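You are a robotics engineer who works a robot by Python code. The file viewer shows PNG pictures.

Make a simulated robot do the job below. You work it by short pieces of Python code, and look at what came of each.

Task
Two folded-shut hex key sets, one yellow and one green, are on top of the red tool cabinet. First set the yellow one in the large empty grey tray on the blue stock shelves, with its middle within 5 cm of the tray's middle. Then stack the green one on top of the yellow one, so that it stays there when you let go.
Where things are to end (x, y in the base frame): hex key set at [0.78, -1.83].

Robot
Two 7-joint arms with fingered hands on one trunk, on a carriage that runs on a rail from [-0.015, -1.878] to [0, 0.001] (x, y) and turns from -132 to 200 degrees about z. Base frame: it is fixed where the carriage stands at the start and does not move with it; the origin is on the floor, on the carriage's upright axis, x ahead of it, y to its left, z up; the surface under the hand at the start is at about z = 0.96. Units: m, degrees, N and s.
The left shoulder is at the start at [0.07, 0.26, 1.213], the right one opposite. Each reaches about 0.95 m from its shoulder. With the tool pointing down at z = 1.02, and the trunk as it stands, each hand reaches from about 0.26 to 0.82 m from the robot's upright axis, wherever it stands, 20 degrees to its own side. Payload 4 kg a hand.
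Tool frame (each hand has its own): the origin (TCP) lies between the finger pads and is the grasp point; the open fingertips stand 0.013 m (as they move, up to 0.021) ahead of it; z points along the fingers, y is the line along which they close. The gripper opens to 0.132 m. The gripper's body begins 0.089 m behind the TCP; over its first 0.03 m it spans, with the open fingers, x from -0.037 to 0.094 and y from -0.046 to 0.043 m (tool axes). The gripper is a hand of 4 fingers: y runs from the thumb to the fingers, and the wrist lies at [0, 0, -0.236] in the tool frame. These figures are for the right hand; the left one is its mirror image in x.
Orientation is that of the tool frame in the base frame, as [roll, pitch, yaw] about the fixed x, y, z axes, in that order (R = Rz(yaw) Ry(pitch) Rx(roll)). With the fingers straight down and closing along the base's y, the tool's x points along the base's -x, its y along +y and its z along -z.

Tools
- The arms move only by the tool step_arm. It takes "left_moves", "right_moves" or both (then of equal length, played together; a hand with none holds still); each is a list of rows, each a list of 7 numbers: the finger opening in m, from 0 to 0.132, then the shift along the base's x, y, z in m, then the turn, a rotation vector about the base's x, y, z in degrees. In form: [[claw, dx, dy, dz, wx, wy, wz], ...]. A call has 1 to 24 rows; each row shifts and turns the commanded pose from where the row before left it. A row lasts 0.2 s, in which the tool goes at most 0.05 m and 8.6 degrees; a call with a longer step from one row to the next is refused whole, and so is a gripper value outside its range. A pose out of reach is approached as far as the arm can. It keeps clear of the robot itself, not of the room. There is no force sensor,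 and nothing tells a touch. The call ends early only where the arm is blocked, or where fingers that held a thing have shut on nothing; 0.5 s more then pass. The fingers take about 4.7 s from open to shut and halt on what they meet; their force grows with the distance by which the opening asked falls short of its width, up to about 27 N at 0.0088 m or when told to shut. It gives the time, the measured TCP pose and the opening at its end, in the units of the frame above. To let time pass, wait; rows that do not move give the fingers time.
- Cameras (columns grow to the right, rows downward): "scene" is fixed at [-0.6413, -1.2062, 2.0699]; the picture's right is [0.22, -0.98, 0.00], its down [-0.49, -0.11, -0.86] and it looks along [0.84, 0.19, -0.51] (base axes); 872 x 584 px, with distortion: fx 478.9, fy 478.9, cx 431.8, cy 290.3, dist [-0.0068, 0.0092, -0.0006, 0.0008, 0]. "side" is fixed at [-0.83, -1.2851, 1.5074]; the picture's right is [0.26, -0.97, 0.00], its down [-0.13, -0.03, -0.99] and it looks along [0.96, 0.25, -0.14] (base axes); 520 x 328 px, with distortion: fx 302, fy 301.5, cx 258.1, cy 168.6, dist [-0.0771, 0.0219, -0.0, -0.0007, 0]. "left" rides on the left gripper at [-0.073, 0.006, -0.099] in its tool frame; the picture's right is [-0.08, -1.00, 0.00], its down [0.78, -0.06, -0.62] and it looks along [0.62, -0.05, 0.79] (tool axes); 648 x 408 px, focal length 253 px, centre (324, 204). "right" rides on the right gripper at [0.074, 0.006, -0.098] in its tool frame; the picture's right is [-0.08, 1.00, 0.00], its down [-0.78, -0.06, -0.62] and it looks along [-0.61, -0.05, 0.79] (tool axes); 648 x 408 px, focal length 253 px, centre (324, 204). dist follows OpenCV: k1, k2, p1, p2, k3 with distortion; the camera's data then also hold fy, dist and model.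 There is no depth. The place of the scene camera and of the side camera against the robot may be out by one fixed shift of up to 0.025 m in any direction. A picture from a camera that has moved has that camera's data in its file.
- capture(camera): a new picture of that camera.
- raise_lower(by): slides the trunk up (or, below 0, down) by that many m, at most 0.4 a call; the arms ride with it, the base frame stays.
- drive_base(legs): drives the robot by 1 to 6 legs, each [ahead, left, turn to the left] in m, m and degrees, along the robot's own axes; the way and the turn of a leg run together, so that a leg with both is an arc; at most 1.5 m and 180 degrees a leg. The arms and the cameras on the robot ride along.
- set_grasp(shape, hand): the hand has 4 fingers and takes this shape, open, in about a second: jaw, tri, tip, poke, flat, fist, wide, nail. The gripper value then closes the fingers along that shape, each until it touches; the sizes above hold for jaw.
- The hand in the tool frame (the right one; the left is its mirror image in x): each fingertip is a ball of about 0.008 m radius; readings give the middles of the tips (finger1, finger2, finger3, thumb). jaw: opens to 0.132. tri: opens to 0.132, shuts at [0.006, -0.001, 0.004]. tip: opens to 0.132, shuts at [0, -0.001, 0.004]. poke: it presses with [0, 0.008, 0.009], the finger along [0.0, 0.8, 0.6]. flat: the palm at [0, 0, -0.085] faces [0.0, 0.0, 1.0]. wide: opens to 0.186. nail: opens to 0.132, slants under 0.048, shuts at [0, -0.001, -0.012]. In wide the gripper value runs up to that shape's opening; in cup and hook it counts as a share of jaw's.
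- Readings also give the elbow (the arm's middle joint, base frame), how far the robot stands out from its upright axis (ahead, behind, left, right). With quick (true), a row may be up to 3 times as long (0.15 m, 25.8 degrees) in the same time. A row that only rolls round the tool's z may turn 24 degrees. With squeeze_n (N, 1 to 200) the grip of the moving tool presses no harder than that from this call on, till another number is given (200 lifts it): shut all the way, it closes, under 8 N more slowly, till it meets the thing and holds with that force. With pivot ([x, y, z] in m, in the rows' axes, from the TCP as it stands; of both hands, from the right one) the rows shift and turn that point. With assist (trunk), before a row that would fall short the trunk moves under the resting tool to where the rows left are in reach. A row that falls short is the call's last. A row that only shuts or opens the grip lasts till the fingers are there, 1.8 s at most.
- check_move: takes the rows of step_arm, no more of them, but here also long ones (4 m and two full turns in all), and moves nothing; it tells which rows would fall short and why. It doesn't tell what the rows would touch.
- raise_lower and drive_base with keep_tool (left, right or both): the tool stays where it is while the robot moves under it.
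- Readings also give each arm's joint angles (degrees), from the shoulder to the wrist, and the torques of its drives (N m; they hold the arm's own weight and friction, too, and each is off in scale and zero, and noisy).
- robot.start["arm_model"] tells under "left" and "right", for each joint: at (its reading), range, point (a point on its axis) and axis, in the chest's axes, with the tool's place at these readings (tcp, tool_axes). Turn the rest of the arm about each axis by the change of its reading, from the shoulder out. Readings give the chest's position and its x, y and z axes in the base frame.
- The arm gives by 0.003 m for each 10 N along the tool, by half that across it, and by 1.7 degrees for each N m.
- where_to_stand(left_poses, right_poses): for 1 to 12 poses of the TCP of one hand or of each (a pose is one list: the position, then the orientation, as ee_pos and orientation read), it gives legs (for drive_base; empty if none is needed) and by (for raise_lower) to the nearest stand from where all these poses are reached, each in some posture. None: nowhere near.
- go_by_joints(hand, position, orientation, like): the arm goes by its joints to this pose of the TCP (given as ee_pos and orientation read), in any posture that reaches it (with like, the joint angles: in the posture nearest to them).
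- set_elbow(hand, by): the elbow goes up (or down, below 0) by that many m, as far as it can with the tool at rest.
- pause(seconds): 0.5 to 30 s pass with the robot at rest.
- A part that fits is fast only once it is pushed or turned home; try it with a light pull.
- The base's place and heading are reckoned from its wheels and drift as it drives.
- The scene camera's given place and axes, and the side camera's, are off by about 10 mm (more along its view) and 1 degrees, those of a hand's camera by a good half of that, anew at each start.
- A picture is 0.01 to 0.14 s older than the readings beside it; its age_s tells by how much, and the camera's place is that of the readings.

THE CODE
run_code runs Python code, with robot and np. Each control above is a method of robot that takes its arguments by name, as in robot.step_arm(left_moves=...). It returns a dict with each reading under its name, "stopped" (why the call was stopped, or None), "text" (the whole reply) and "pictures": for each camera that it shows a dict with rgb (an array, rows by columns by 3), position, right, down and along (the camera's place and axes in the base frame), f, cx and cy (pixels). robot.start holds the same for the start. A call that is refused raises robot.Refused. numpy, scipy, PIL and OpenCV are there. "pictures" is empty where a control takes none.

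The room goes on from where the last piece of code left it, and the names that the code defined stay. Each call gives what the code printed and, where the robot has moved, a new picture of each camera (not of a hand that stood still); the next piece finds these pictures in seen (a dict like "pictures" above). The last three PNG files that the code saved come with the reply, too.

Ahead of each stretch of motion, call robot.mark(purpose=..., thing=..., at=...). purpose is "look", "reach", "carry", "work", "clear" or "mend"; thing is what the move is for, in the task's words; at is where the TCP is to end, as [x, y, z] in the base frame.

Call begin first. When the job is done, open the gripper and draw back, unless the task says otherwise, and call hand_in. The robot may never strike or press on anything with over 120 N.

Request:
begin()

```text
The code runs in /workdir/runs/start0.
t: 0.0
left_ee_pos: [0.4494, 0.1803, 1.2601]
left_orientation: [-179.8, -0.1, -180.0]
left_width: 0.1317
left_shape: jaw
left_fingertips: [[-0.0234, 0.074, 0.0051], [0.0008, 0.0733, 0.0047], [0.0236, 0.0736, 0.004], [0.0001, -0.0762, 0.004]]
left_joint angles: [113.3, 37.4, -76.2, 94.6, -67.2, 115.2, -25.3]
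left_joint torques: [17.91, -2.51, 9.5, -4.54, 0.79, -0.12, 0.09]
left_elbow: [0.3568, 0.4596, 1.3438]
right_ee_pos: [0.5254, -0.1886, 1.2509]
right_orientation: [-180.0, 0.0, -179.9]
right_width: 0.132
right_shape: jaw
right_fingertips: [[0.023, 0.074, 0.005], [0.0001, 0.0735, 0.0049], [-0.0232, 0.0744, 0.0053], [0.0003, -0.0755, 0.0038]]
right_joint angles: [111.7, 33.8, -79.0, 80.7, -74.5, 115.1, 142.2]
right_joint torques: [19.88, -1.66, 6.32, -5.13, 0.66, -0.15, 0.23]
right_elbow: [0.3717, -0.447, 1.3379]
trunk travel left (down, up): [-0.69, 0.25]
robot x, y, heading: [0.0017, -0.0014, -0.2]
stands out: [0.631, 0.218, 0.54, 2.088]
chest position: [0.0001, -0.0012, 1.213]
chest axes: [[1.0, 0.0, 0.0], [0.0, 1.0, 0.0], [0.0, 0.0, 1.0]]
at 0 s; pictures: scene, right, left, side
```

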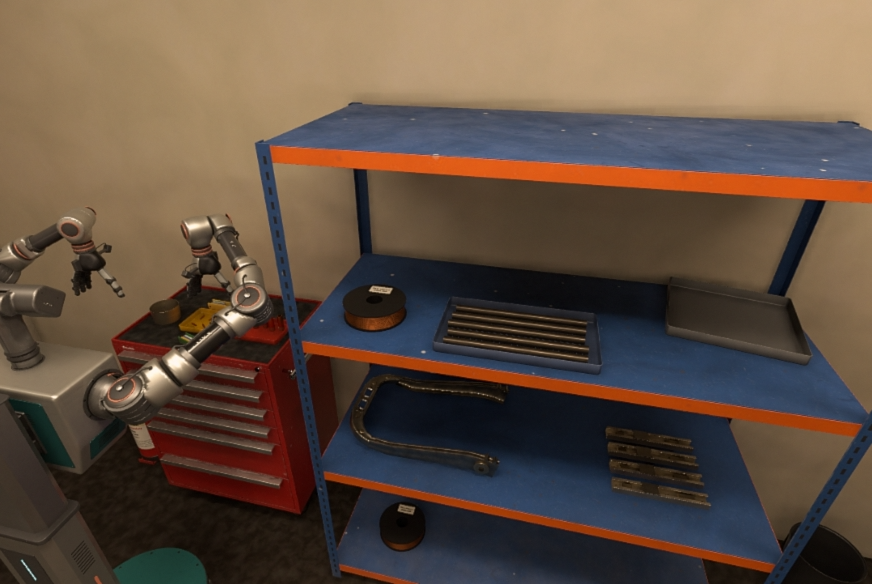

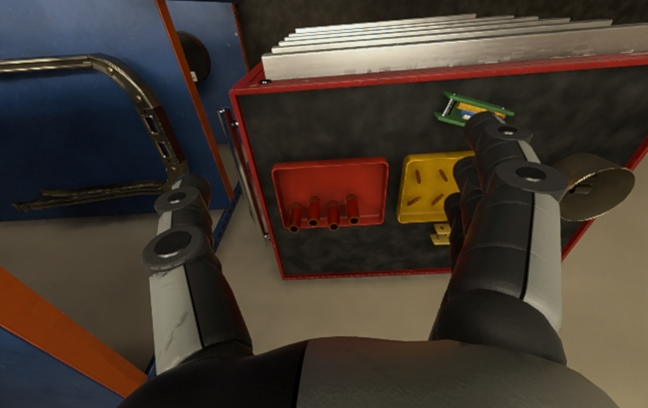

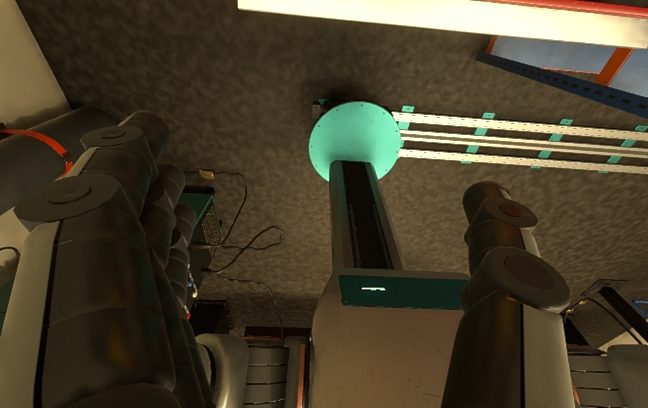

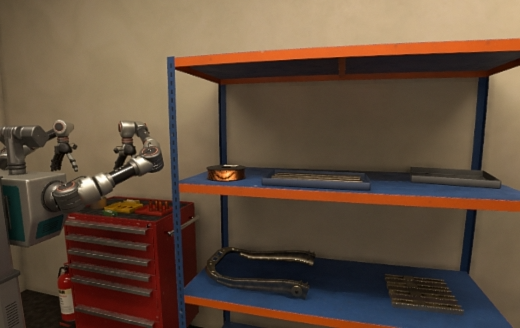

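```python
from PIL import Image
import cv2, json
S=robot.start
print([k for k in S])
for c,p in S['pictures'].items():
    print(c,{k:(v if k!='rgb' else v.shape) for k,v in p.items()})
print(S['arm_model'])
def crop(p,box,s,name):
    im=Image.fromarray(p['rgb']).crop(box)
    im=im.resize((int(im.width*s),int(im.height*s)),Image.LANCZOS); im.save(name)
P=S['pictures']
crop(P['scene'],(100,230,340,390),5,'a.png')
crop(P['right'],(380,60,648,280),4,'b.png')
crop(P['side'],(50,170,210,250),7,'c.png')
```

```text
['stopped', 'text', 't', 'left_ee_pos', 'left_orientation', 'left_width', 'left_shape', 'left_fingertips', 'left_joint angles', 'left_joint torques', 'left_elbow', 'right_ee_pos', 'right_orientation', 'right_width', 'right_shape', 'right_fingertips', 'right_joint angles', 'right_joint torques', 'right_elbow', 'trunk travel left (down, up)', 'robot x, y, heading', 'stands out', 'chest position', 'chest axes', 'pictures', 'arm_model']
scene {'position': array([-0.6413, -1.2062,  2.0699]), 'right': array([ 0.2188, -0.9758,  0.    ]), 'down': array([-0.4933, -0.1106, -0.8628]), 'along': array([ 0.8419,  0.1888, -0.5056]), 'f': 478.9, 'cx': 431.8, 'cy': 290.3, 'fy': 478.9, 'dist': array([-0.0068,  0.0092, -0.0006,  0.0008,  0.    ]), 'model': 'radial', 'age_s': 0.038, 'rgb': (584, 872, 3)}
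right {'position': array([ 0.4518, -0.1836,  1.3497]), 'right': array([ 7.660e-02,  9.971e-01, -6.000e-04]), 'down': array([ 0.7859, -0.06  ,  0.6154]), 'along': array([ 0.6135, -0.0476, -0.7882]), 'f': 253.3, 'cx': 324.0, 'cy': 204.0, 'age_s': 0.04, 'rgb': (408, 648, 3)}
left {'position': array([0.5217, 0.1865, 1.3595]), 'right': array([ 0.0784, -0.9969,  0.0027]), 'down': array([-0.7847, -0.0601,  0.6171]), 'along': array([-0.615 , -0.0506, -0.7869]), 'f': 253.3, 'cx': 324.0, 'cy': 204.0, 'age_s': 0.04, 'rgb': (408, 648, 3)}
side {'position': array([-0.83  , -1.2851,  1.5074]), 'right': array([ 0.256 , -0.9667,  0.    ]), 'down': array([-0.1311, -0.0347, -0.9908]), 'along': array([ 0.9577,  0.2536, -0.1357]), 'f': 302.0, 'cx': 258.1, 'cy': 168.6, 'fy': 301.5, 'dist': array([-0.0771,  0.0219, -0.    , -0.0007,  0.    ]), 'model': 'radial', 'age_s': 0.033, 'rgb': (328, 520, 3)}
{'left': {'at': [113.3, 37.36, -76.19, 94.58, -67.22, 115.16, -25.3], 'range': [[-66.0, 170.0], [-23.0, 147.0], [-147.0, 147.0], [2.0, 144.0], [-164.0, 164.0], [-115.0, 115.0], [-172.0, 172.0]], 'point': [[0.07, 0.1879, 0.0], [0.07, 0.261, 0.0], [0.1516, 0.3288, 0.0352], [0.356, 0.4629, 0.1313], [0.4208, 0.3935, 0.1873], [0.4493, 0.182, 0.283], [0.4493, 0.182, 0.228]], 'axis': [[0.0, -1.0, 0.0], [-0.3956, 0.0, 0.9184], [-0.73, -0.6068, -0.3145], [0.5172, -0.1897, -0.8346], [-0.3871, 0.8179, -0.4257], [0.904, 0.4274, -0.0009], [0.0005, 0.0009, 1.0]], 'slides': [False, False, False, False, False, False, False], 'tcp': [0.4492, 0.1818, 0.0467], 'tool_axes': [[-1.0, -0.0001, 0.0005], [-0.0001, 1.0, -0.0009], [-0.0005, -0.0009, -1.0]]}, 'right': {'at': [111.74, 33.79, -78.97, 80.67, -74.48, 115.13, 142.15], 'range': [[-66.0, 170.0], [-23.0, 147.0], [-147.0, 147.0], [2.0, 144.0], [-164.0, 164.0], [-115.0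, 115.0], [-172.0, 172.0]], 'point': [[0.07, -0.188, 0.0], [0.07, -0.2611, 0.0], [0.1563, -0.3232, 0.0344], [0.3713, -0.4427, 0.1266], [0.4517, -0.3885, 0.1791], [0.5254, -0.1881, 0.2745], [0.5254, -0.1881, 0.2195]], 'axis': [[0.0, -1.0, 0.0], [0.3703, 0.0, -0.9289], [0.772, -0.5561, 0.3077], [-0.4623, -0.159, 0.8723], [0.5556, 0.7148, 0.4247], [-0.7896, 0.6137, 0.0001], [0.0, 0.0002, -1.0]], 'slides': [False, False, False, False, False, False, False], 'tcp': [0.5254, -0.1881, 0.0381], 'tool_axes': [[-1.0, 0.0002, 0.0], [0.0002, 1.0, 0.0002], [0.0, 0.0002, -1.0]]}}
at 0 s; pictures: a.png, b.png, c.png
```

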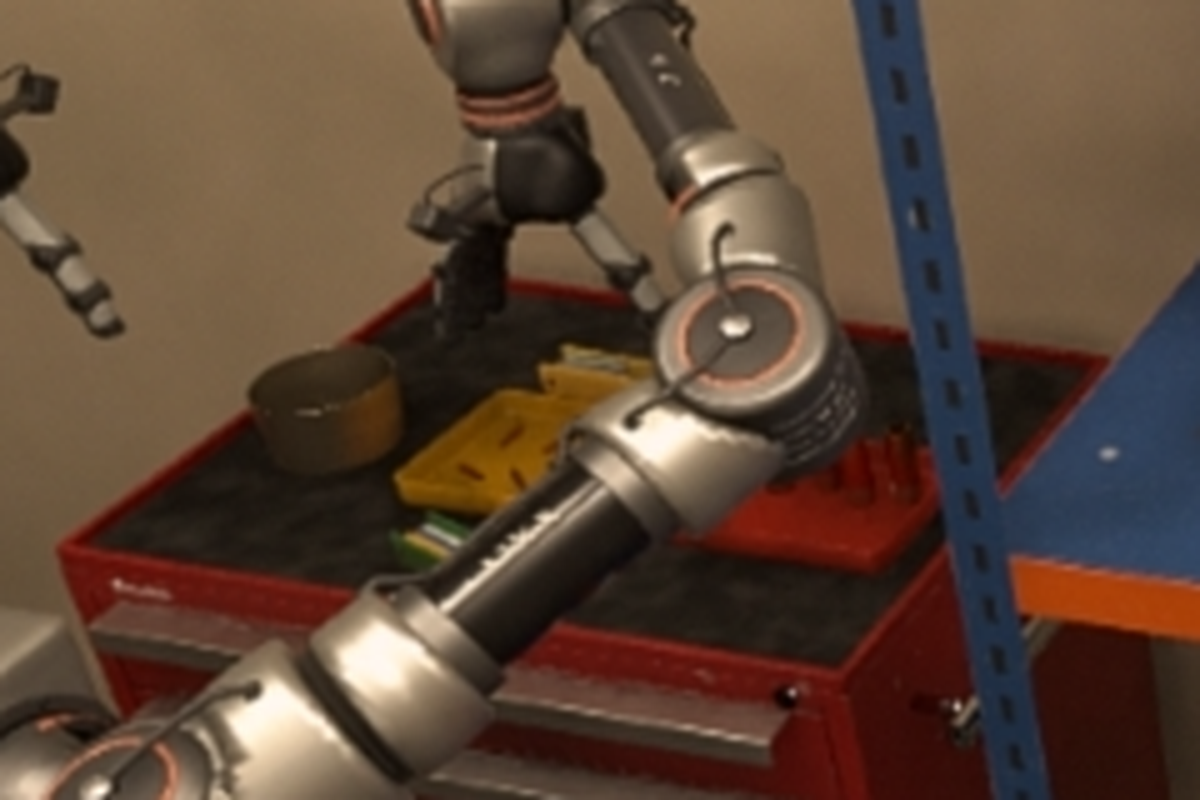

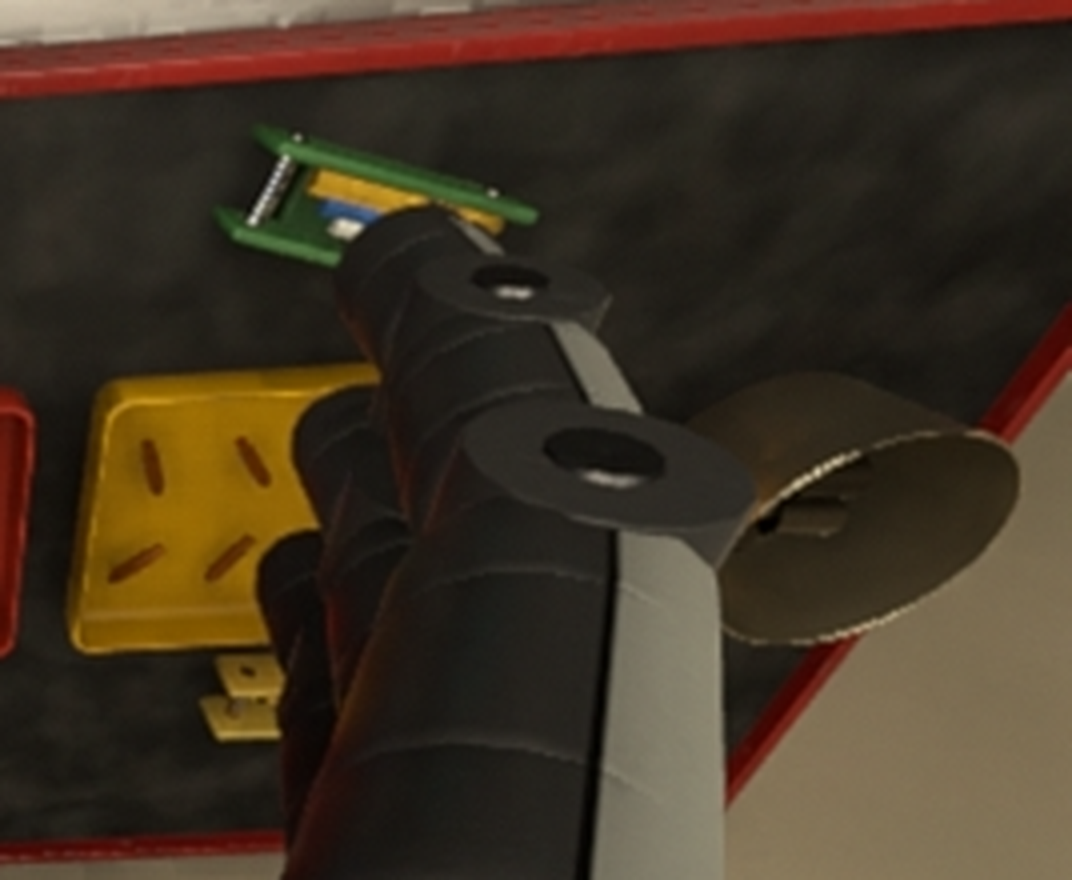

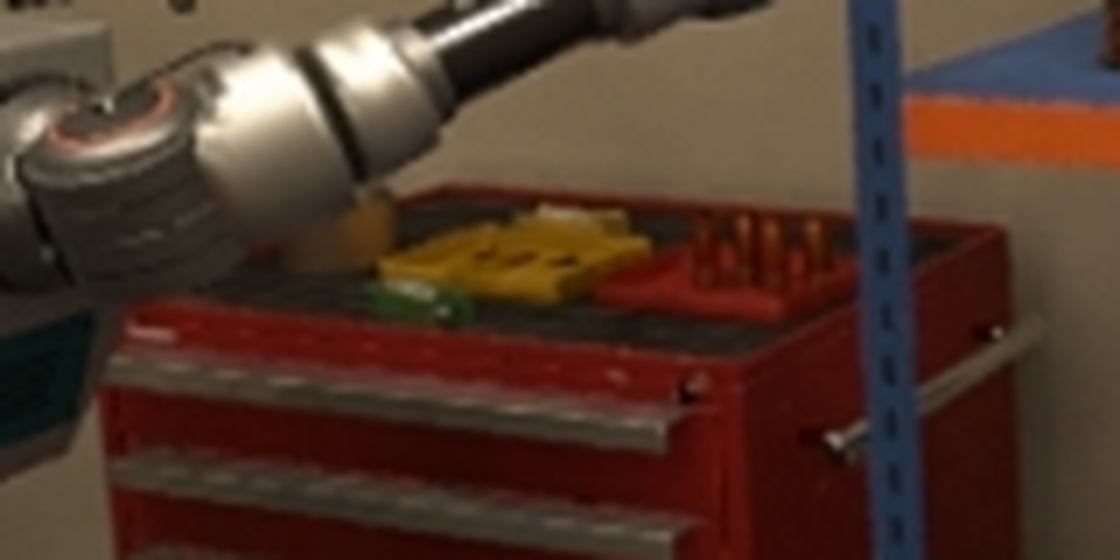

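```python
from scipy.spatial.transform import Rotation as Rot
def K(p): return np.array([[p['f'],0,p['cx']],[0,p.get('fy',p['f']),p['cy']],[0,0,1.]])
def Rc(p): return np.array([p['right'],p['down'],p['along']]).T
def ray(p,u,v):
    d=np.array(p.get('dist',np.zeros(5)),float)
    n=cv2.undistortPoints(np.array([[[u,v]]],float),K(p),d)[0,0]
    r=Rc(p)@np.array([n[0],n[1],1.]); return np.array(p['position'],float), r/np.linalg.norm(r)
def onz(p,u,v,z):
    o,r=ray(p,u,v); return o+r*(z-o[2])/r[2]
def proj(p,X):
    X=np.atleast_2d(np.array(X,float)); c=(X-p['position'])@Rc(p)
    return cv2.projectPoints(c,np.zeros(3),np.zeros(3),K(p),np.array(p.get('dist',np.zeros(5)),float))[0][:,0]
def tri(*obs):
    A=np.zeros((3,3));b=np.zeros(3);rs=[]
    for p,u,v in obs:
        o,r=ray(p,u,v);M=np.eye(3)-np.outer(r,r);A+=M;b+=M@o;rs.append((o,M))
    X=np.linalg.solve(A,b); return X,[float(np.linalg.norm(M@(X-o))) for o,M in rs]
np.set_printoptions(precision=4,suppress=True)
r=P['right'];sc=P['scene'];sd=P['side']
for n,(u,v) in dict(g1=(444,92),g2=(434,112),g3=(514,113),y1=(434,225),y2=(430,235),y3=(434,245),cabFR=(231,92),cabBR=(283,279),yt1=(406,156),yt2=(398,221),).items():
    print(n,onz(r,u,v,0.96),onz(r,u,v,0.98))
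for n,(u,v) in dict(cabFR=(268,365),cabFL=(112,340),cabBR=(322,302),cabBL=(191,284),ye=(219,303),gr=(180,337)).items():
    print(n,onz(sc,u,v,0.96),onz(sc,u,v,0.98))
crop(sc,(640,250,872,450),5,'a.png')
crop(sd,(380,140,520,220),8,'b.png')
crop(sc,(240,80,480,380),4,'c.png')
```

```text
g1 [ 0.5629 -0.0178  0.96  ] [ 0.5572 -0.0263  0.98  ]
g2 [ 0.5909 -0.0268  0.96  ] [ 0.5838 -0.0348  0.98  ]
g3 [0.6018 0.095  0.96  ] [0.5941 0.0807 0.98  ]
y1 [0.828  0.0174 0.96  ] [0.8087 0.0071 0.98  ]
y2 [0.8571 0.0144 0.96  ] [0.8363 0.0042 0.98  ]
y3 [0.8897 0.0289 0.96  ] [0.8672 0.018  0.98  ]
cabFR [ 0.5392 -0.3259  0.96  ] [ 0.5348 -0.3186  0.98  ]
cabBR [ 0.9881 -0.3294  0.96  ] [ 0.9606 -0.322   0.98  ]
yt1 [ 0.6625 -0.0602  0.96  ] [ 0.6517 -0.0665  0.98  ]
yt2 [ 0.811  -0.0586  0.96  ] [ 0.7926 -0.065   0.98  ]
cabFR [ 0.5541 -0.3295  0.96  ] [ 0.5326 -0.3453  0.98  ]
cabFL [0.5586 0.342  0.96  ] [0.537  0.3141 0.98  ]
cabBR [ 1.0015 -0.3422  0.96  ] [ 0.9719 -0.3578  0.98  ]
cabBL [1.0157 0.3251 0.96  ] [0.9859 0.2975 0.98  ]
ye [0.8942 0.0963 0.96  ] [0.8665 0.0728 0.98  ]
gr [0.6345 0.0961 0.96  ] [0.6115 0.0727 0.98  ]
at 0 s; pictures: a.png, b.png, c.png
```

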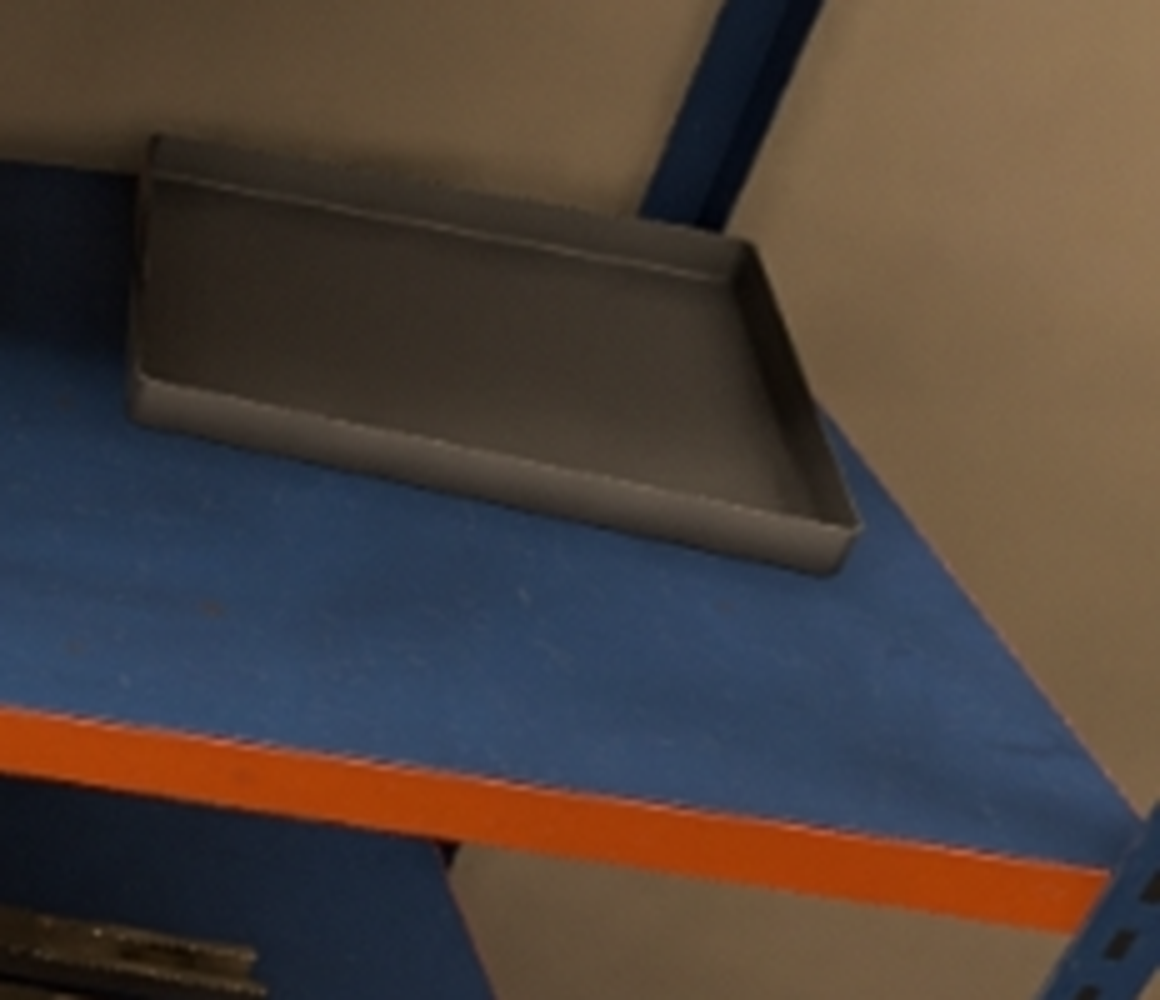

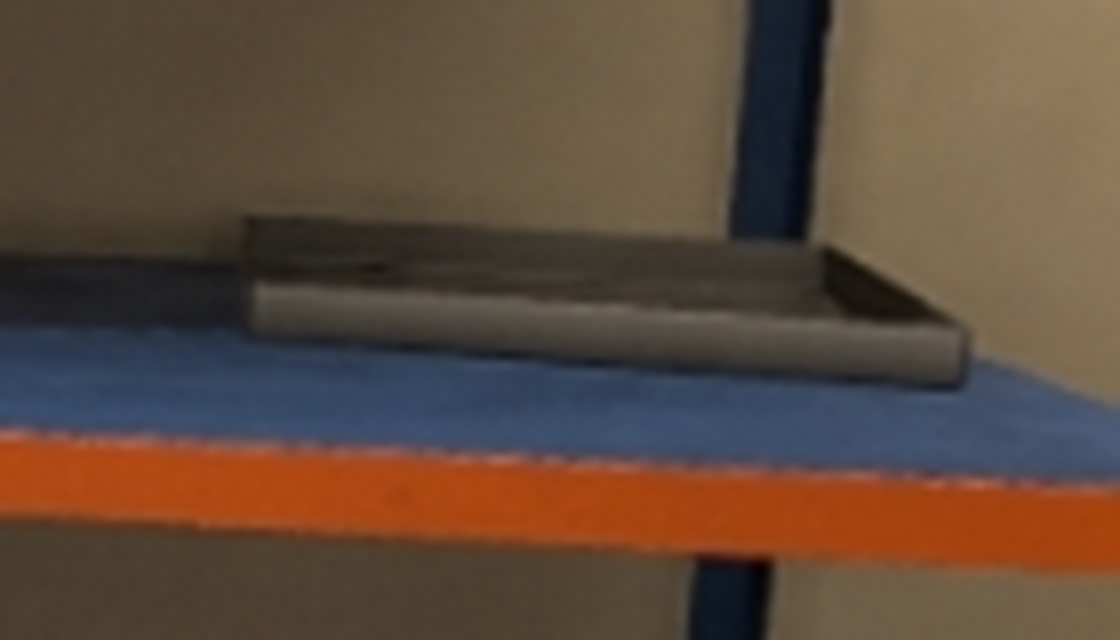

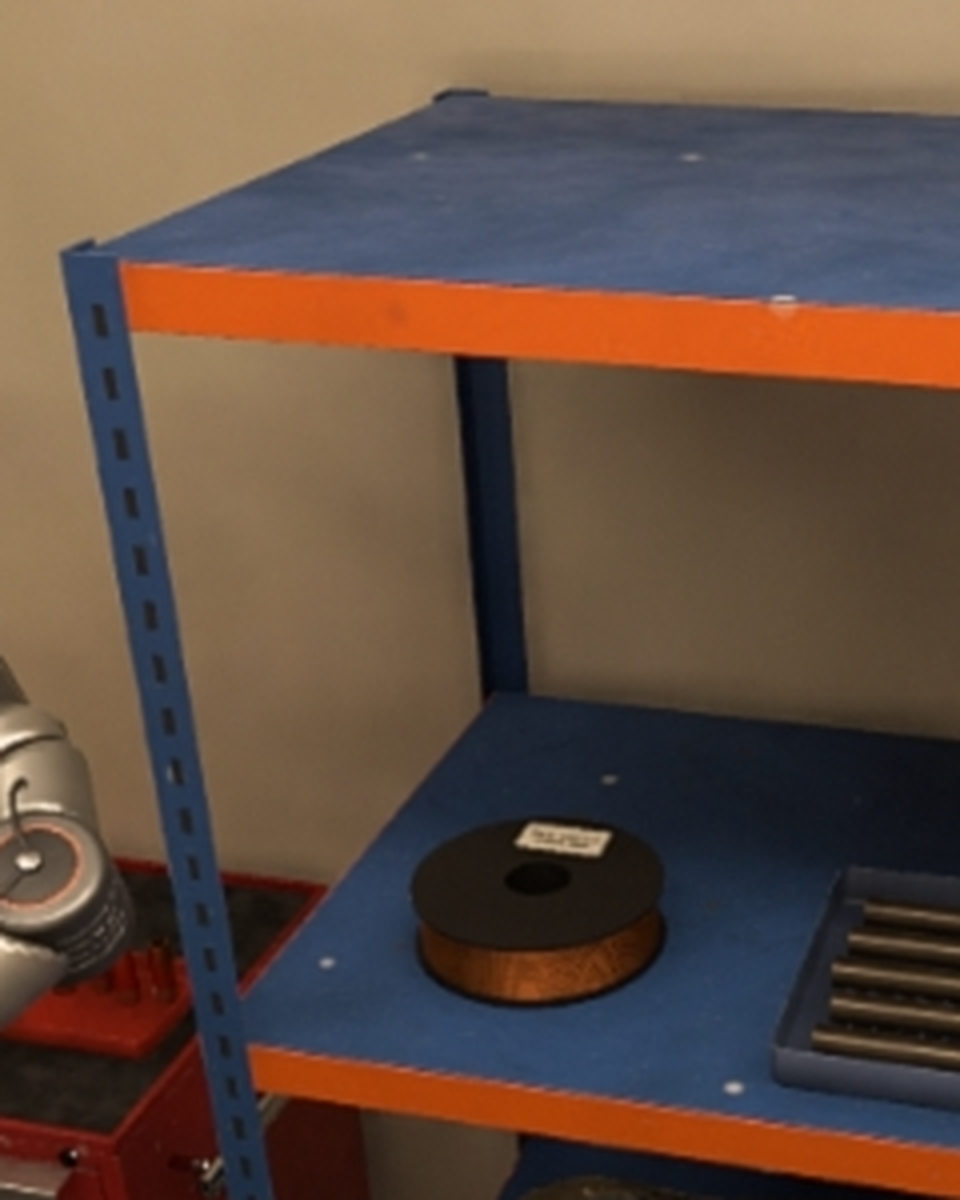

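```python
def a(x,y): return (sc,640+x/5-.5,250+y/5-.5)
def b(x,y): return (sd,380+x/8-.5,140+y/8-.5)
for n,o in dict(BL=(a(155,135),b(243,216)),BR=(a(750,238),b(828,245)),FL=(a(135,374),b(252,283)),FR=(a(860,528),b(968,328)),FLb=(a(135,422),b(252,335)),FRb=(a(838,575),b(962,386))).items():
    print(n,tri(*o))
print('shelf FL top',tri((sc,302,341),(sd,180,183)))
print('top shelf FL top',tri((sc,270,145.5),(sd,175,57.5)))
print('top shelf FL bot',tri((sc,272,162.5),(sd,175.5,66)))
print('shelf BL',tri((sc,371,254),(sd,226,165)))
for z in (1.18,1.2,1.22):
    print(z,[onz(sc,u,v,z) for u,v in [(302,341),(861,424),(640,391),(363,254)]])
crop(sd,(160,30,520,230),3.5,'a.png')
crop(r,(0,0,330,408),3,'b.png')
crop(P['left'],(300,0,648,200),3,'c.png')
```

```text
BL (array([ 0.8941, -1.671 ,  1.3045]), [0.003397091361240564, 0.0033970913612400475])
BR (array([ 0.8309, -2.0015,  1.3054]), [0.0025730824354355405, 0.002573082435435143])
FL (array([ 0.5971, -1.6089,  1.3017]), [8.45839354116822e-05, 8.458393541122397e-05])
FR (array([ 0.527 , -1.9403,  1.3028]), [0.0033556189015612903, 0.0033556189015613727])
FLb (array([ 0.5898, -1.6116,  1.2741]), [0.002447826914528834, 0.00244782691452958])
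FRb (array([ 0.5253, -1.9399,  1.2733]), [0.0035026337745550497, 0.003502633774555224])
shelf FL top (array([ 0.3461, -0.6126,  1.2637]), [0.0033482188586159306, 0.0033482188586158954])
top shelf FL top (array([ 0.3531, -0.6067,  1.8047]), [0.000359438467498847, 0.000359438467498859])
top shelf FL bot (array([ 0.347, -0.61 ,  1.768]), [0.0011189984067681946, 0.001118998406768202])
shelf BL (array([ 0.8879, -0.6285,  1.2792]), [0.0009885406200655414, 0.0009885406200656154])
1.18 [array([ 0.447 , -0.5476,  1.18  ]), array([ 0.4314, -2.0575,  1.18  ]), array([ 0.4375, -1.5413,  1.18  ]), array([ 1.0727, -0.524 ,  1.18  ])]
1.2 [array([ 0.4226, -0.5624,  1.2   ]), array([ 0.4073, -2.0383,  1.2   ]), array([ 0.4133, -1.5338,  1.2   ]), array([ 1.0342, -0.5394,  1.2   ])]
1.22 [array([ 0.3981, -0.5772,  1.22  ]), array([ 0.3832, -2.0192,  1.22  ]), array([ 0.389 , -1.5262,  1.22  ]), array([ 0.9957, -0.5547,  1.22  ])]
at 0 s; pictures: a.png, b.png, c.png
```

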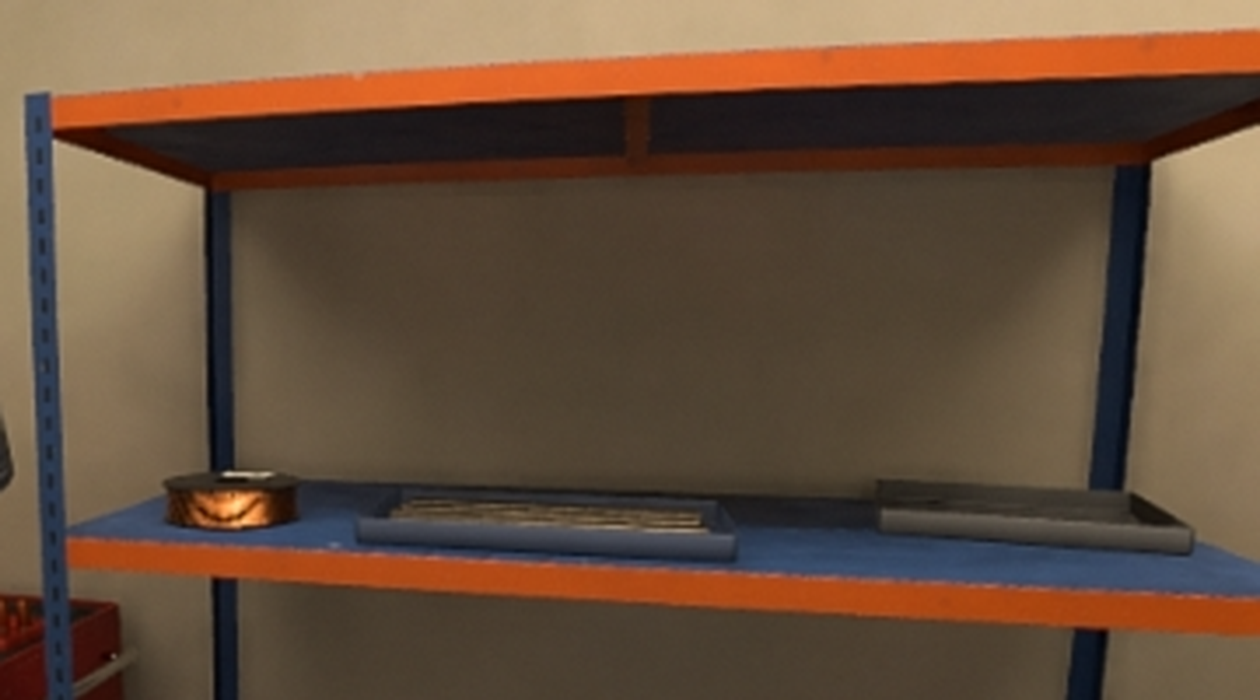

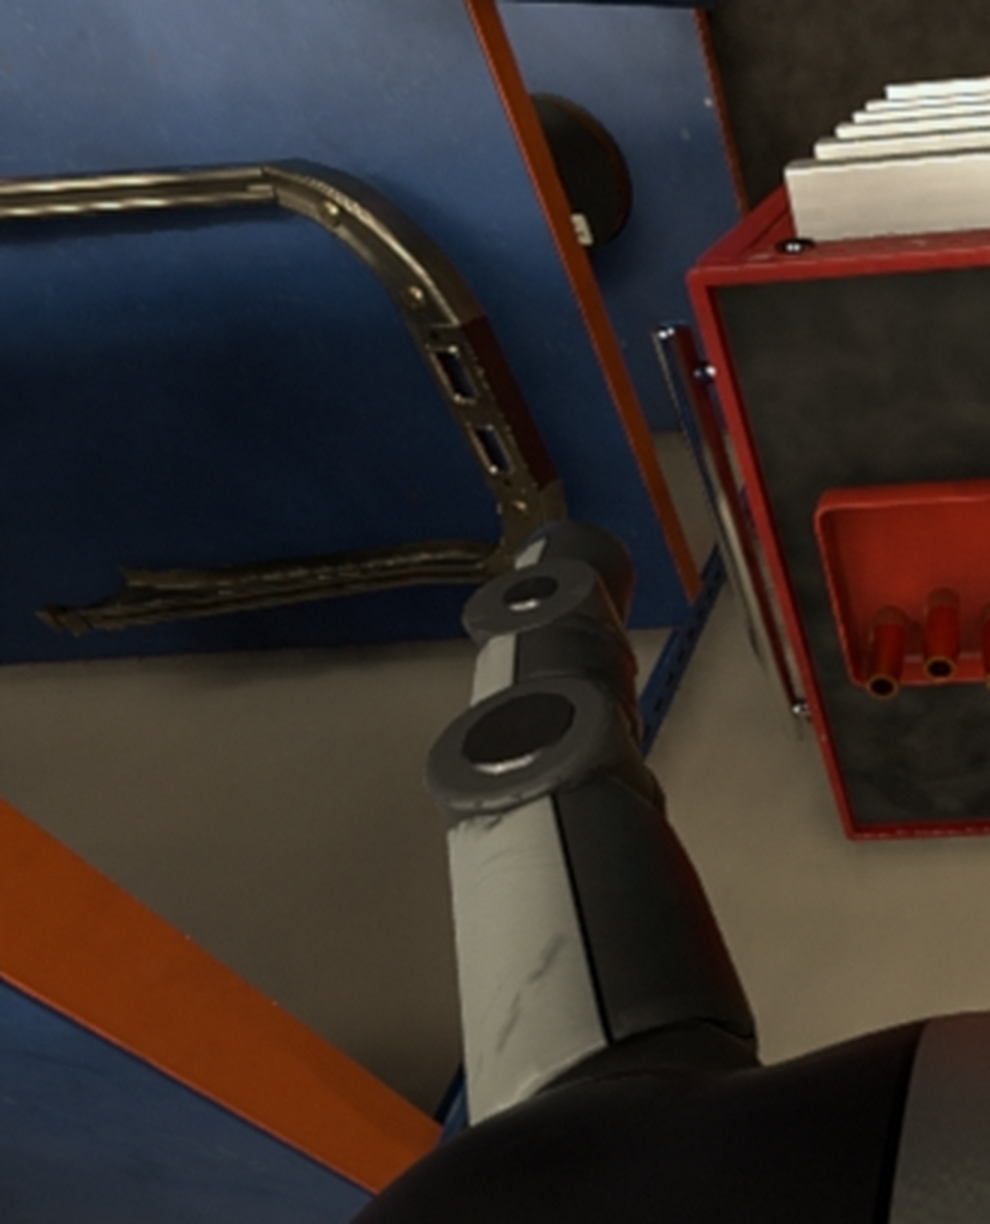

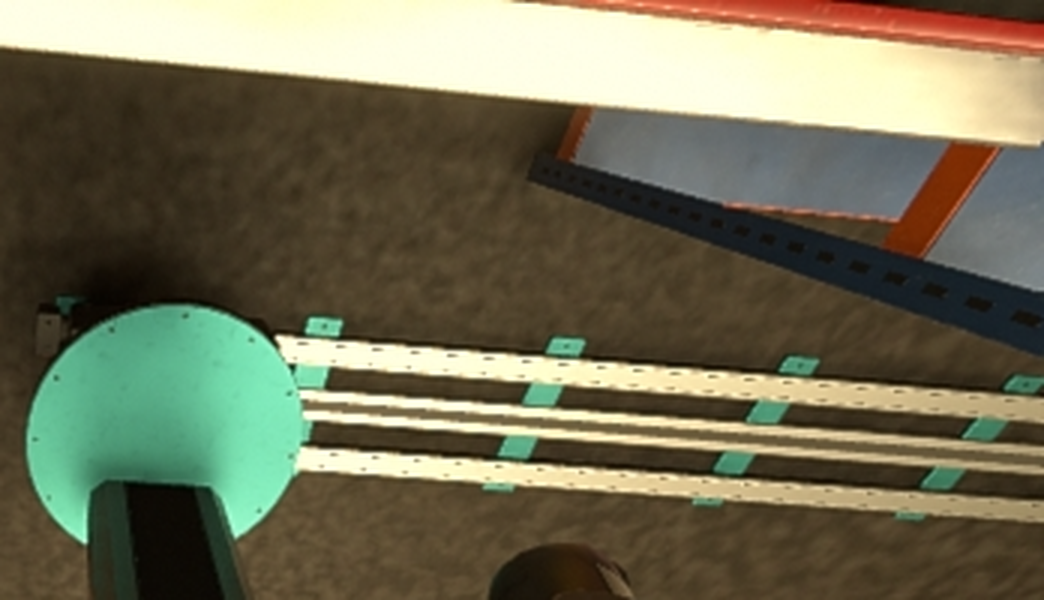

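```python
from PIL import ImageDraw
def mosaic(items,name,h=16,s=9,cols=4,gain=1.0):
    W=2*h*s; rows=(len(items)+cols-1)//cols
    M=Image.new('RGB',(cols*(W+4),rows*(W+4)))
    for i,(p,u,v,lab) in enumerate(items):
        u0=int(round(u))-h; v0=int(round(v))-h
        arr=(255*(p['rgb']/255.)**(1/gain)).astype(np.uint8)
        im=Image.fromarray(arr).crop((u0,v0,u0+2*h,v0+2*h)).resize((W,W),Image.BICUBIC)
        d=ImageDraw.Draw(im); x=(u-u0+.5)*s; y=(v-v0+.5)*s
        d.line([x-12,y,x-3,y],fill='cyan');d.line([x+3,y,x+12,y],fill='cyan');d.line([x,y-12,x,y-3],fill='cyan');d.line([x,y+3,x,y+12],fill='cyan')
        d.text((3,3),f'{lab} {u:.1f},{v:.1f}',fill='white')
        M.paste(im,((i%cols)*(W+4),(i//cols)*(W+4)))
    M.save(name)
def tool(S,h):
    return np.array(S[h+'_ee_pos']),Rot.from_euler('xyz',S[h+'_orientation'],degrees=True).as_matrix()
it=[]
for h in ('left','right'):
    p0,R0=tool(S,h)
    for k in (0,3):
        X=p0+R0@np.array(S[h+'_fingertips'][k])
        for c in (sc,sd):
            u,v=proj(c,X)[0]; it.append((c,u,v,h+str(k)))
    for c in (sc,sd):
        u,v=proj(c,p0+R0@[0,0,-.236])[0]; it.append((c,u,v,h+'wrist'))
mosaic(it,'a.png',gain=1.4)
mosaic([(sc,270,145,'T FL top'),(sc,272,162,'T FL bot'),(sc,301.5,341,'M FL top'),(sc,861.5,424,'M FR top'),(sc,324,471,'L FL top'),(sc,774,564,'L FR top'),(sc,361,102,'BL post top'),(sc,838,121,'BR post top'),(sc,112,339.5,'cab FL'),(sc,268.5,364.5,'cab FR'),(sc,339,565,'B FL top'),(sc,371.5,253.5,'M BL')],'b.png',gain=1.3)
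mosaic([(sd,174.5,57.5,'T FL top'),(sd,175,66,'T FL bot'),(sd,179.3,183,'M FL top'),(sd,184,295,'L FL top'),(sd,225.5,84,'T BL bot'),(sd,478,76.5,'T BR bot'),(sd,155,221.5,'cab FR'),(sd,193,202,'cab BR'),(r,229,91,'cab FR'),(r,282,279.5,'cab BR'),(P['left'],476,59,'foot'),(r,232,199,'L BL')],'c.png',gain=1.3)
print(onz(P['left'],476,59,0),onz(P['left'],478,51,0))
```

```text
[ 0.3799 -0.5472  0.    ] [ 0.4121 -0.5418  0.    ]
at 0 s; pictures: a.png, b.png, c.png
```

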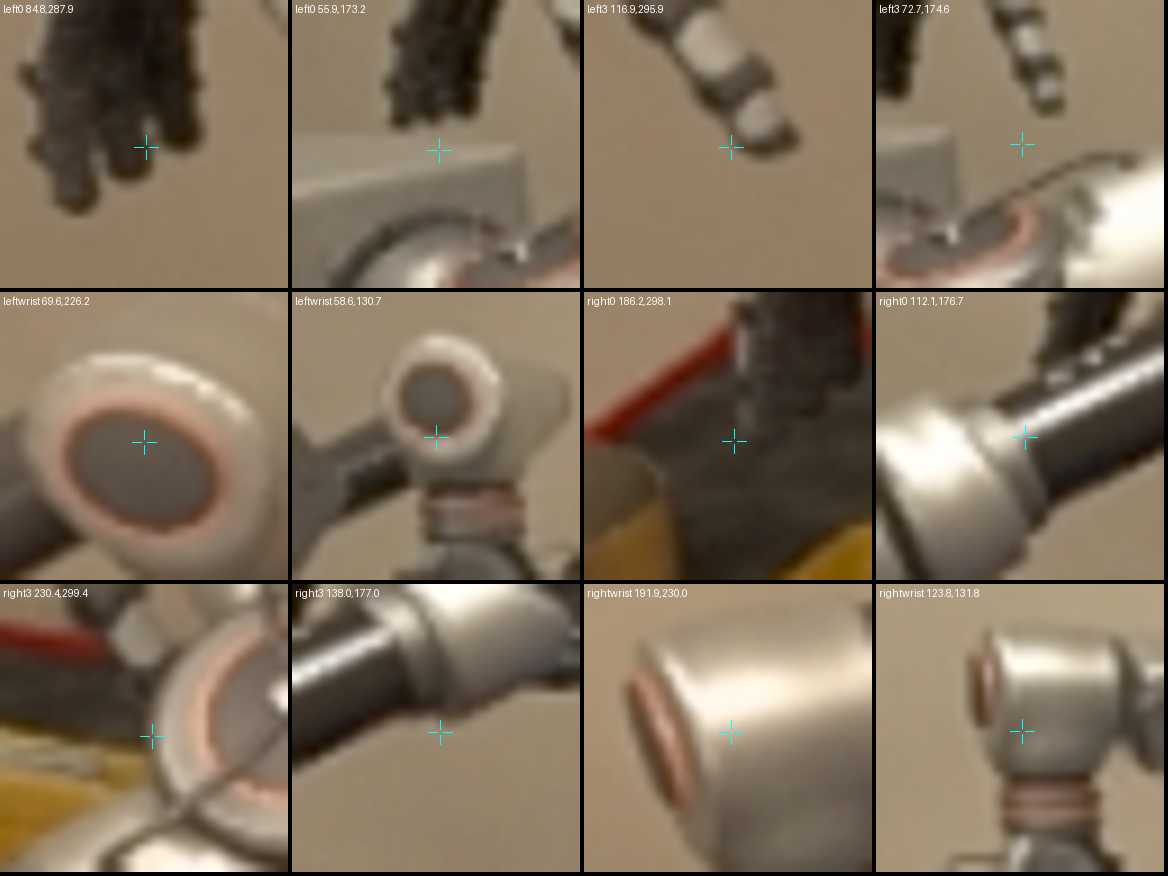

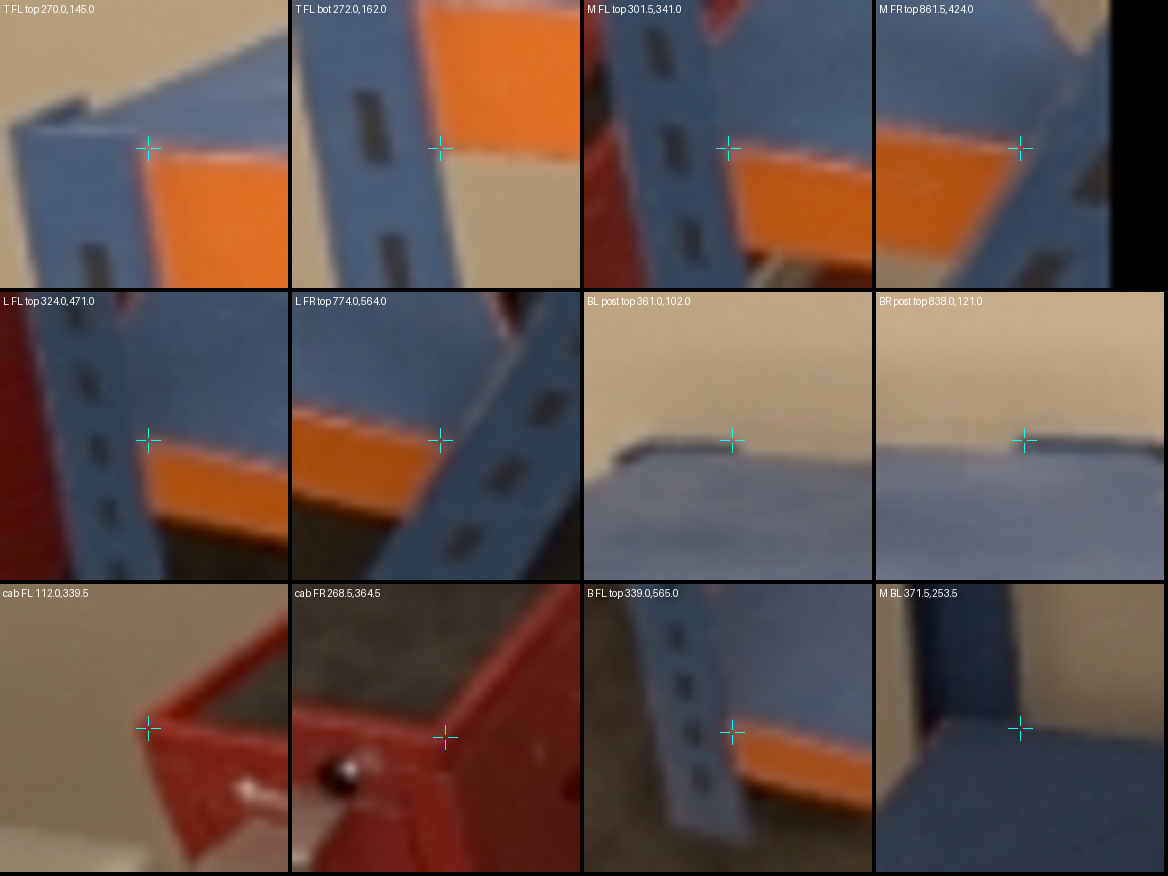

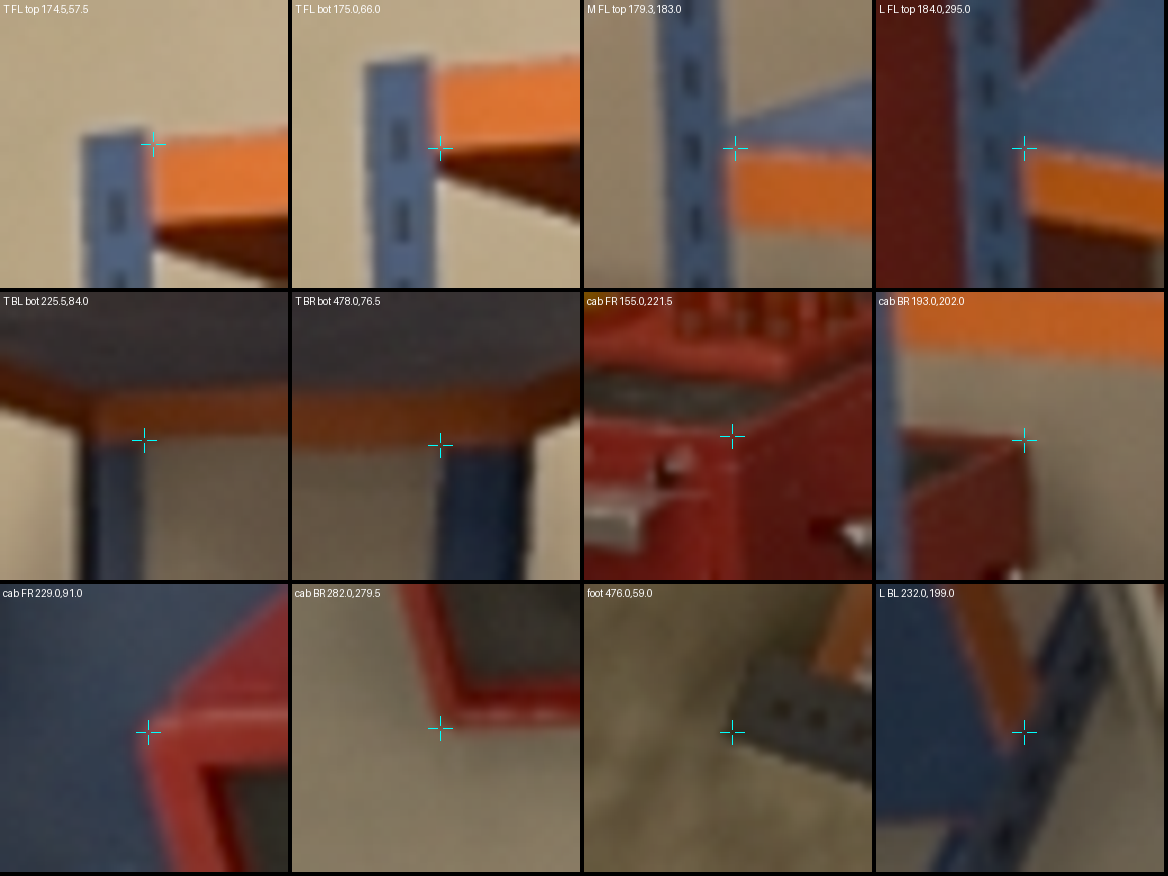

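```python
from scipy.optimize import least_squares
def adj(p,e):
    q=dict(p); R=Rot.from_rotvec(e[:3]).as_matrix()@Rc(p)
    q['right'],q['down'],q['along']=R.T; q['position']=p['position']+e[3:6]; return q
names=dict(x0=.38,y0=-.59,yaw=0,W=1.42,D=.6,zT=1.8,zM=1.24,zL=.68,zB=.1,hb=.04,cx=.54,cy=-.33,cyaw=0,cW=.67,cD=.46,cz=.968,tx=.78,ty=-1.83,tyaw=-.2,tW=.35,tD=.32,th=.03)
def model(x):
    cams=dict(sc=adj(sc,x[0:6]+np.r_[0,0,0,x[24:27]]),sd=adj(sd,x[6:12]+np.r_[0,0,0,x[24:27]]),r=adj(r,x[12:18]),l=adj(P['left'],x[18:24]))
    return cams,dict(zip(names,x[27:]))
def res(x):
    C,g=model(x)
    def fr(x0,y0,yaw):
        return lambda a_,b_,z:np.array([x0+a_*np.cos(yaw)-b_*np.sin(yaw),y0+a_*np.sin(yaw)+b_*np.cos(yaw),z])
    sh=fr(g['x0'],g['y0'],g['yaw']);cb=fr(g['cx'],g['cy'],g['cyaw']);tr=fr(g['tx'],g['ty'],g['tyaw'])
    tip=lambda h,k:tool(S,h)[0]+tool(S,h)[1]@np.array(S[h+'_fingertips'][k])
    W,D=g['W'],g['D'];tw,td=g['tW']/2,g['tD']/2;zr=g['zM']+g['th']
    O=[('sc',tip('left',0),88.7,286.3,.7),('sd',tip('left',0),58.9,168.5,.7),('sc',tip('left',3),121,294.9,.7),('sd',tip('left',3),75.6,170,.7),('sc',tip('right',0),189.5,295.8,1.2),
    ('sc',sh(0,0,g['zT']),269.5,145,.7),('sc',sh(0,0,g['zT']-g['hb']),272,162.2,.7),('sc',sh(0,0,g['zM']),301.2,340.5,.7),('sc',sh(0,-W,g['zM']),861.7,423.6,.7),('sc',sh(0,0,g['zL']),323.5,470.6,.7),('sc',sh(0,-W,g['zL']),775.2,563.6,.7),('sc',sh(0,0,g['zB']),339,562.8,.7),('sc',sh(0,0,0),341,577.5,1),
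    ('sc',sh(D,0,g['zT']),361.5,103.7,.8),('sc',sh(D,-W,g['zT']),837.3,122.4,.8),('sc',sh(D,0,g['zM']),371.5,253.3,.7),
    ('sd',sh(0,0,g['zT']),173.8,57.2,.6),('sd',sh(0,0,g['zT']-g['hb']),174.3,66.6,.6),('sd',sh(0,0,g['zM']),178.6,182.6,.6),('sd',sh(0,0,g['zL']),183.9,294.7,.6),('sd',sh(D,0,g['zT']-g['hb']),225.2,84.1,.7),('sd',sh(D,-W,g['zT']-g['hb']),478.1,76.5,.7),
    ('sc',cb(0,g['cW'],g['cz']),110.8,338.5,1),('sc',cb(0,0,g['cz']),268.2,364,1),('sd',cb(0,0,g['cz']),155.3,221.2,1),('sd',cb(g['cD'],0,g['cz']),193.3,202,1),('r',cb(0,0,g['cz']),228.3,90,1),('r',cb(g['cD'],0,g['cz']),281.5,279.5,1),
    ('l',sh(0,.04,0),475.6,59,1.2),
    ]
    for X,oa,ob in [(tr(td,tw,zr),a(155,135),b(243,216)),(tr(td,-tw,zr),a(750,238),b(828,245)),(tr(-td,tw,zr),a(132,374),b(250,283)),(tr(-td,-tw,zr),a(864,530),b(972,328)),(tr(-td,tw,g['zM']),a(128,422),b(250,335)),(tr(-td,-tw,g['zM']),a(840,577),b(966,386))]:
        O+= [('sc',X,oa[1],oa[2],1),('sd',X,ob[1],ob[2],1)]
    out=[(proj(C[c],X)[0]-[u,v])/s for c,X,u,v,s in O]
    d=np.radians(1)
    out+=[x[0:3]/d,x[3:6]/.01,x[6:9]/d,x[9:12]/.01,x[12:15]/(.5*d),x[15:18]/.005,x[18:21]/(.5*d),x[21:24]/.005,x[24:27]/.012,[(g['cz']-.968)/.007]]
    return np.concatenate(out)
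x0=np.r_[np.zeros(27),list(names.values())]
sol=least_squares(res,x0); C,G=model(sol.x)
sig=np.sqrt(np.diag(np.linalg.inv(sol.jac.T@sol.jac)))
print(sol.cost); 
for (k,v),s in zip(G.items(),sig[27:]): print(k,round(v,4),round(s,4))
print(sol.x[:27].reshape(-1,3))
```

```text
6.229668357261414
x0 0.38 0.0058
y0 -0.5754 0.0053
yaw -0.0065 0.0056
W 1.4228 0.0067
D 0.6113 0.0043
zT 1.7922 0.0036
zM 1.2292 0.0032
zL 0.6655 0.0045
zB 0.1064 0.0078
hb 0.0406 0.0017
cx 0.5393 0.0047
cy -0.3282 0.0042
cyaw -0.01 0.0076
cW 0.6752 0.0075
cD 0.4458 0.0085
cz 0.971 0.004
tx 0.7855 0.0127
ty -1.8285 0.0095
tyaw -0.2007 0.0081
tW 0.3576 0.0027
tD 0.3359 0.0069
th 0.032 0.0024
[[ 0.001  -0.0076  0.0049]
 [ 0.0009  0.0015 -0.0014]
 [ 0.0023  0.0069  0.0013]
 [-0.0065 -0.0001 -0.0065]
 [-0.0024 -0.0041  0.0013]
 [ 0.003  -0.0015  0.0015]
 [ 0.0043 -0.0001 -0.0004]
 [-0.      0.0008 -0.0004]
 [-0.008   0.002  -0.0114]]
at 0 s; pictures: none, as the robot has not moved
```

```python
ESC=sol.x[0:6]+np.r_[0,0,0,sol.x[24:27]];ESD=sol.x[6:12]+np.r_[0,0,0,sol.x[24:27]]
c_=C['sc'];r_=C['r']
s5=lambda x,y:(100+x/5-.5,230+y/5-.5)
s4=lambda x,y:(380+x/4-.5,60+y/4-.5)
for z in (.985,.995):
    print('yellow left ends',onz(c_,*s5(541,366),z),onz(c_,*s5(563,347),z),onz(c_,*s5(640,380),z))
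    print('yellow right ends',onz(r_,*s4(228,694),z),onz(r_,*s4(218,738),z))
    print('green',onz(r_,*s4(275,148),z),onz(r_,*s4(535,216),z),onz(r_,*s4(235,235),z),onz(c_,*s5(392,535),z),onz(c_,*s5(428,515),z))
print('ytray',[onz(c_,*s5(*q),.98) for q in [(396,476),(502,393)]],[onz(r_,*s4(*q),.98) for q in [(105,400),(72,650)]])
print('cup',tri((c_,*s5(324,380)),(r_,*s4(865,535))))
def ori(R): return list(Rot.from_matrix(R).as_euler('xyz',degrees=True))
R0=np.diag([-1.,1,-1])
def Rd(yaw,tilt=0,roll=0): return Rot.from_euler('z',yaw,degrees=True).as_matrix()@R0@Rot.from_euler('yx',[tilt,roll],degrees=True).as_matrix()
for kw in [dict(left_poses=[[.84,.06,.975]+ori(Rd(90))]),dict(right_poses=[[.84,.06,.975]+ori(Rd(90))]),dict(left_poses=[[.84,.06,.975]+ori(Rd(90))],right_poses=[[.585,.03,.975]+ori(Rd(72))]),dict(left_poses=[[.78,-1.83,1.25]+ori(Rd(90))]),dict(right_poses=[[.78,-1.83,1.28]+ori(Rd(0))])]:
    print(robot.where_to_stand(**kw))
print(robot.check_move(right_moves=[[.08,.06,.2,-.15,0,0,72],[.08,0,0,-.12,0,0,0]]))
```

```text
yellow left ends [0.8457 0.1279 0.985 ] [0.878  0.1288 0.985 ] [0.8445 0.0315 0.985 ]
yellow right ends [0.8333 0.0131 0.985 ] [0.8657 0.0143 0.985 ]
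green [ 0.5669 -0.023   0.985 ] [0.5975 0.0751 0.985 ] [ 0.5965 -0.0306  0.985 ] [0.5994 0.0854 0.985 ] [0.6291 0.076  0.985 ]
yellow left ends [0.8317 0.1155 0.995 ] [0.8638 0.1164 0.995 ] [0.8306 0.02   0.995 ]
yellow right ends [0.8229 0.0077 0.995 ] [0.8545 0.0088 0.995 ]
green [ 0.5638 -0.0274  0.995 ] [0.5936 0.068  0.995 ] [ 0.5926 -0.0348  0.995 ] [0.5878 0.0733 0.995 ] [0.6172 0.064  0.995 ]
ytray [array([0.6768, 0.1428, 0.98  ]), array([0.8064, 0.1392, 0.98  ])] [array([ 0.6636, -0.0677,  0.98  ]), array([ 0.8019, -0.0669,  0.98  ])]
cup (array([0.7141, 0.218 , 1.0349]), [0.0037169723264206746, 0.0037169723264204838])
{'stopped': None, 'text': 'legs: [[0.0, 0.0, -60.0]]\nby: 0.0', 'legs': [[0.0, 0.0, -60.0]], 'by': 0.0, 'pictures': {}}
{'stopped': None, 'text': 'legs: [[0.0, 0.0, 60.0]]\nby: 0.0', 'legs': [[0.0, 0.0, 60.0]], 'by': 0.0, 'pictures': {}}
{'stopped': None, 'text': 'legs: None\nby: None', 'legs': None, 'by': None, 'pictures': {}}
{'stopped': None, 'text': 'legs: None\nby: None', 'legs': None, 'by': None, 'pictures': {}}
{'stopped': None, 'text': 'legs: None\nby: None', 'legs': None, 'by': None, 'pictures': {}}
{'stopped': None, 'text': 'every row is in reach\nright fingertips at the last pose, as now bent (base frame): [[0.508, 0.012, 0.976], [0.515, 0.034, 0.976], [0.522, 0.056, 0.976], [0.657, -0.012, 0.977]]', 'every row is in reach': '', 'right fingertips at the last pose, as now bent (base frame)': [[0.508, 0.012, 0.976], [0.515, 0.034, 0.976], [0.522, 0.056, 0.976], [0.657, -0.012, 0.977]], 'pictures': {}}
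at 0 s; pictures: scene, side
```

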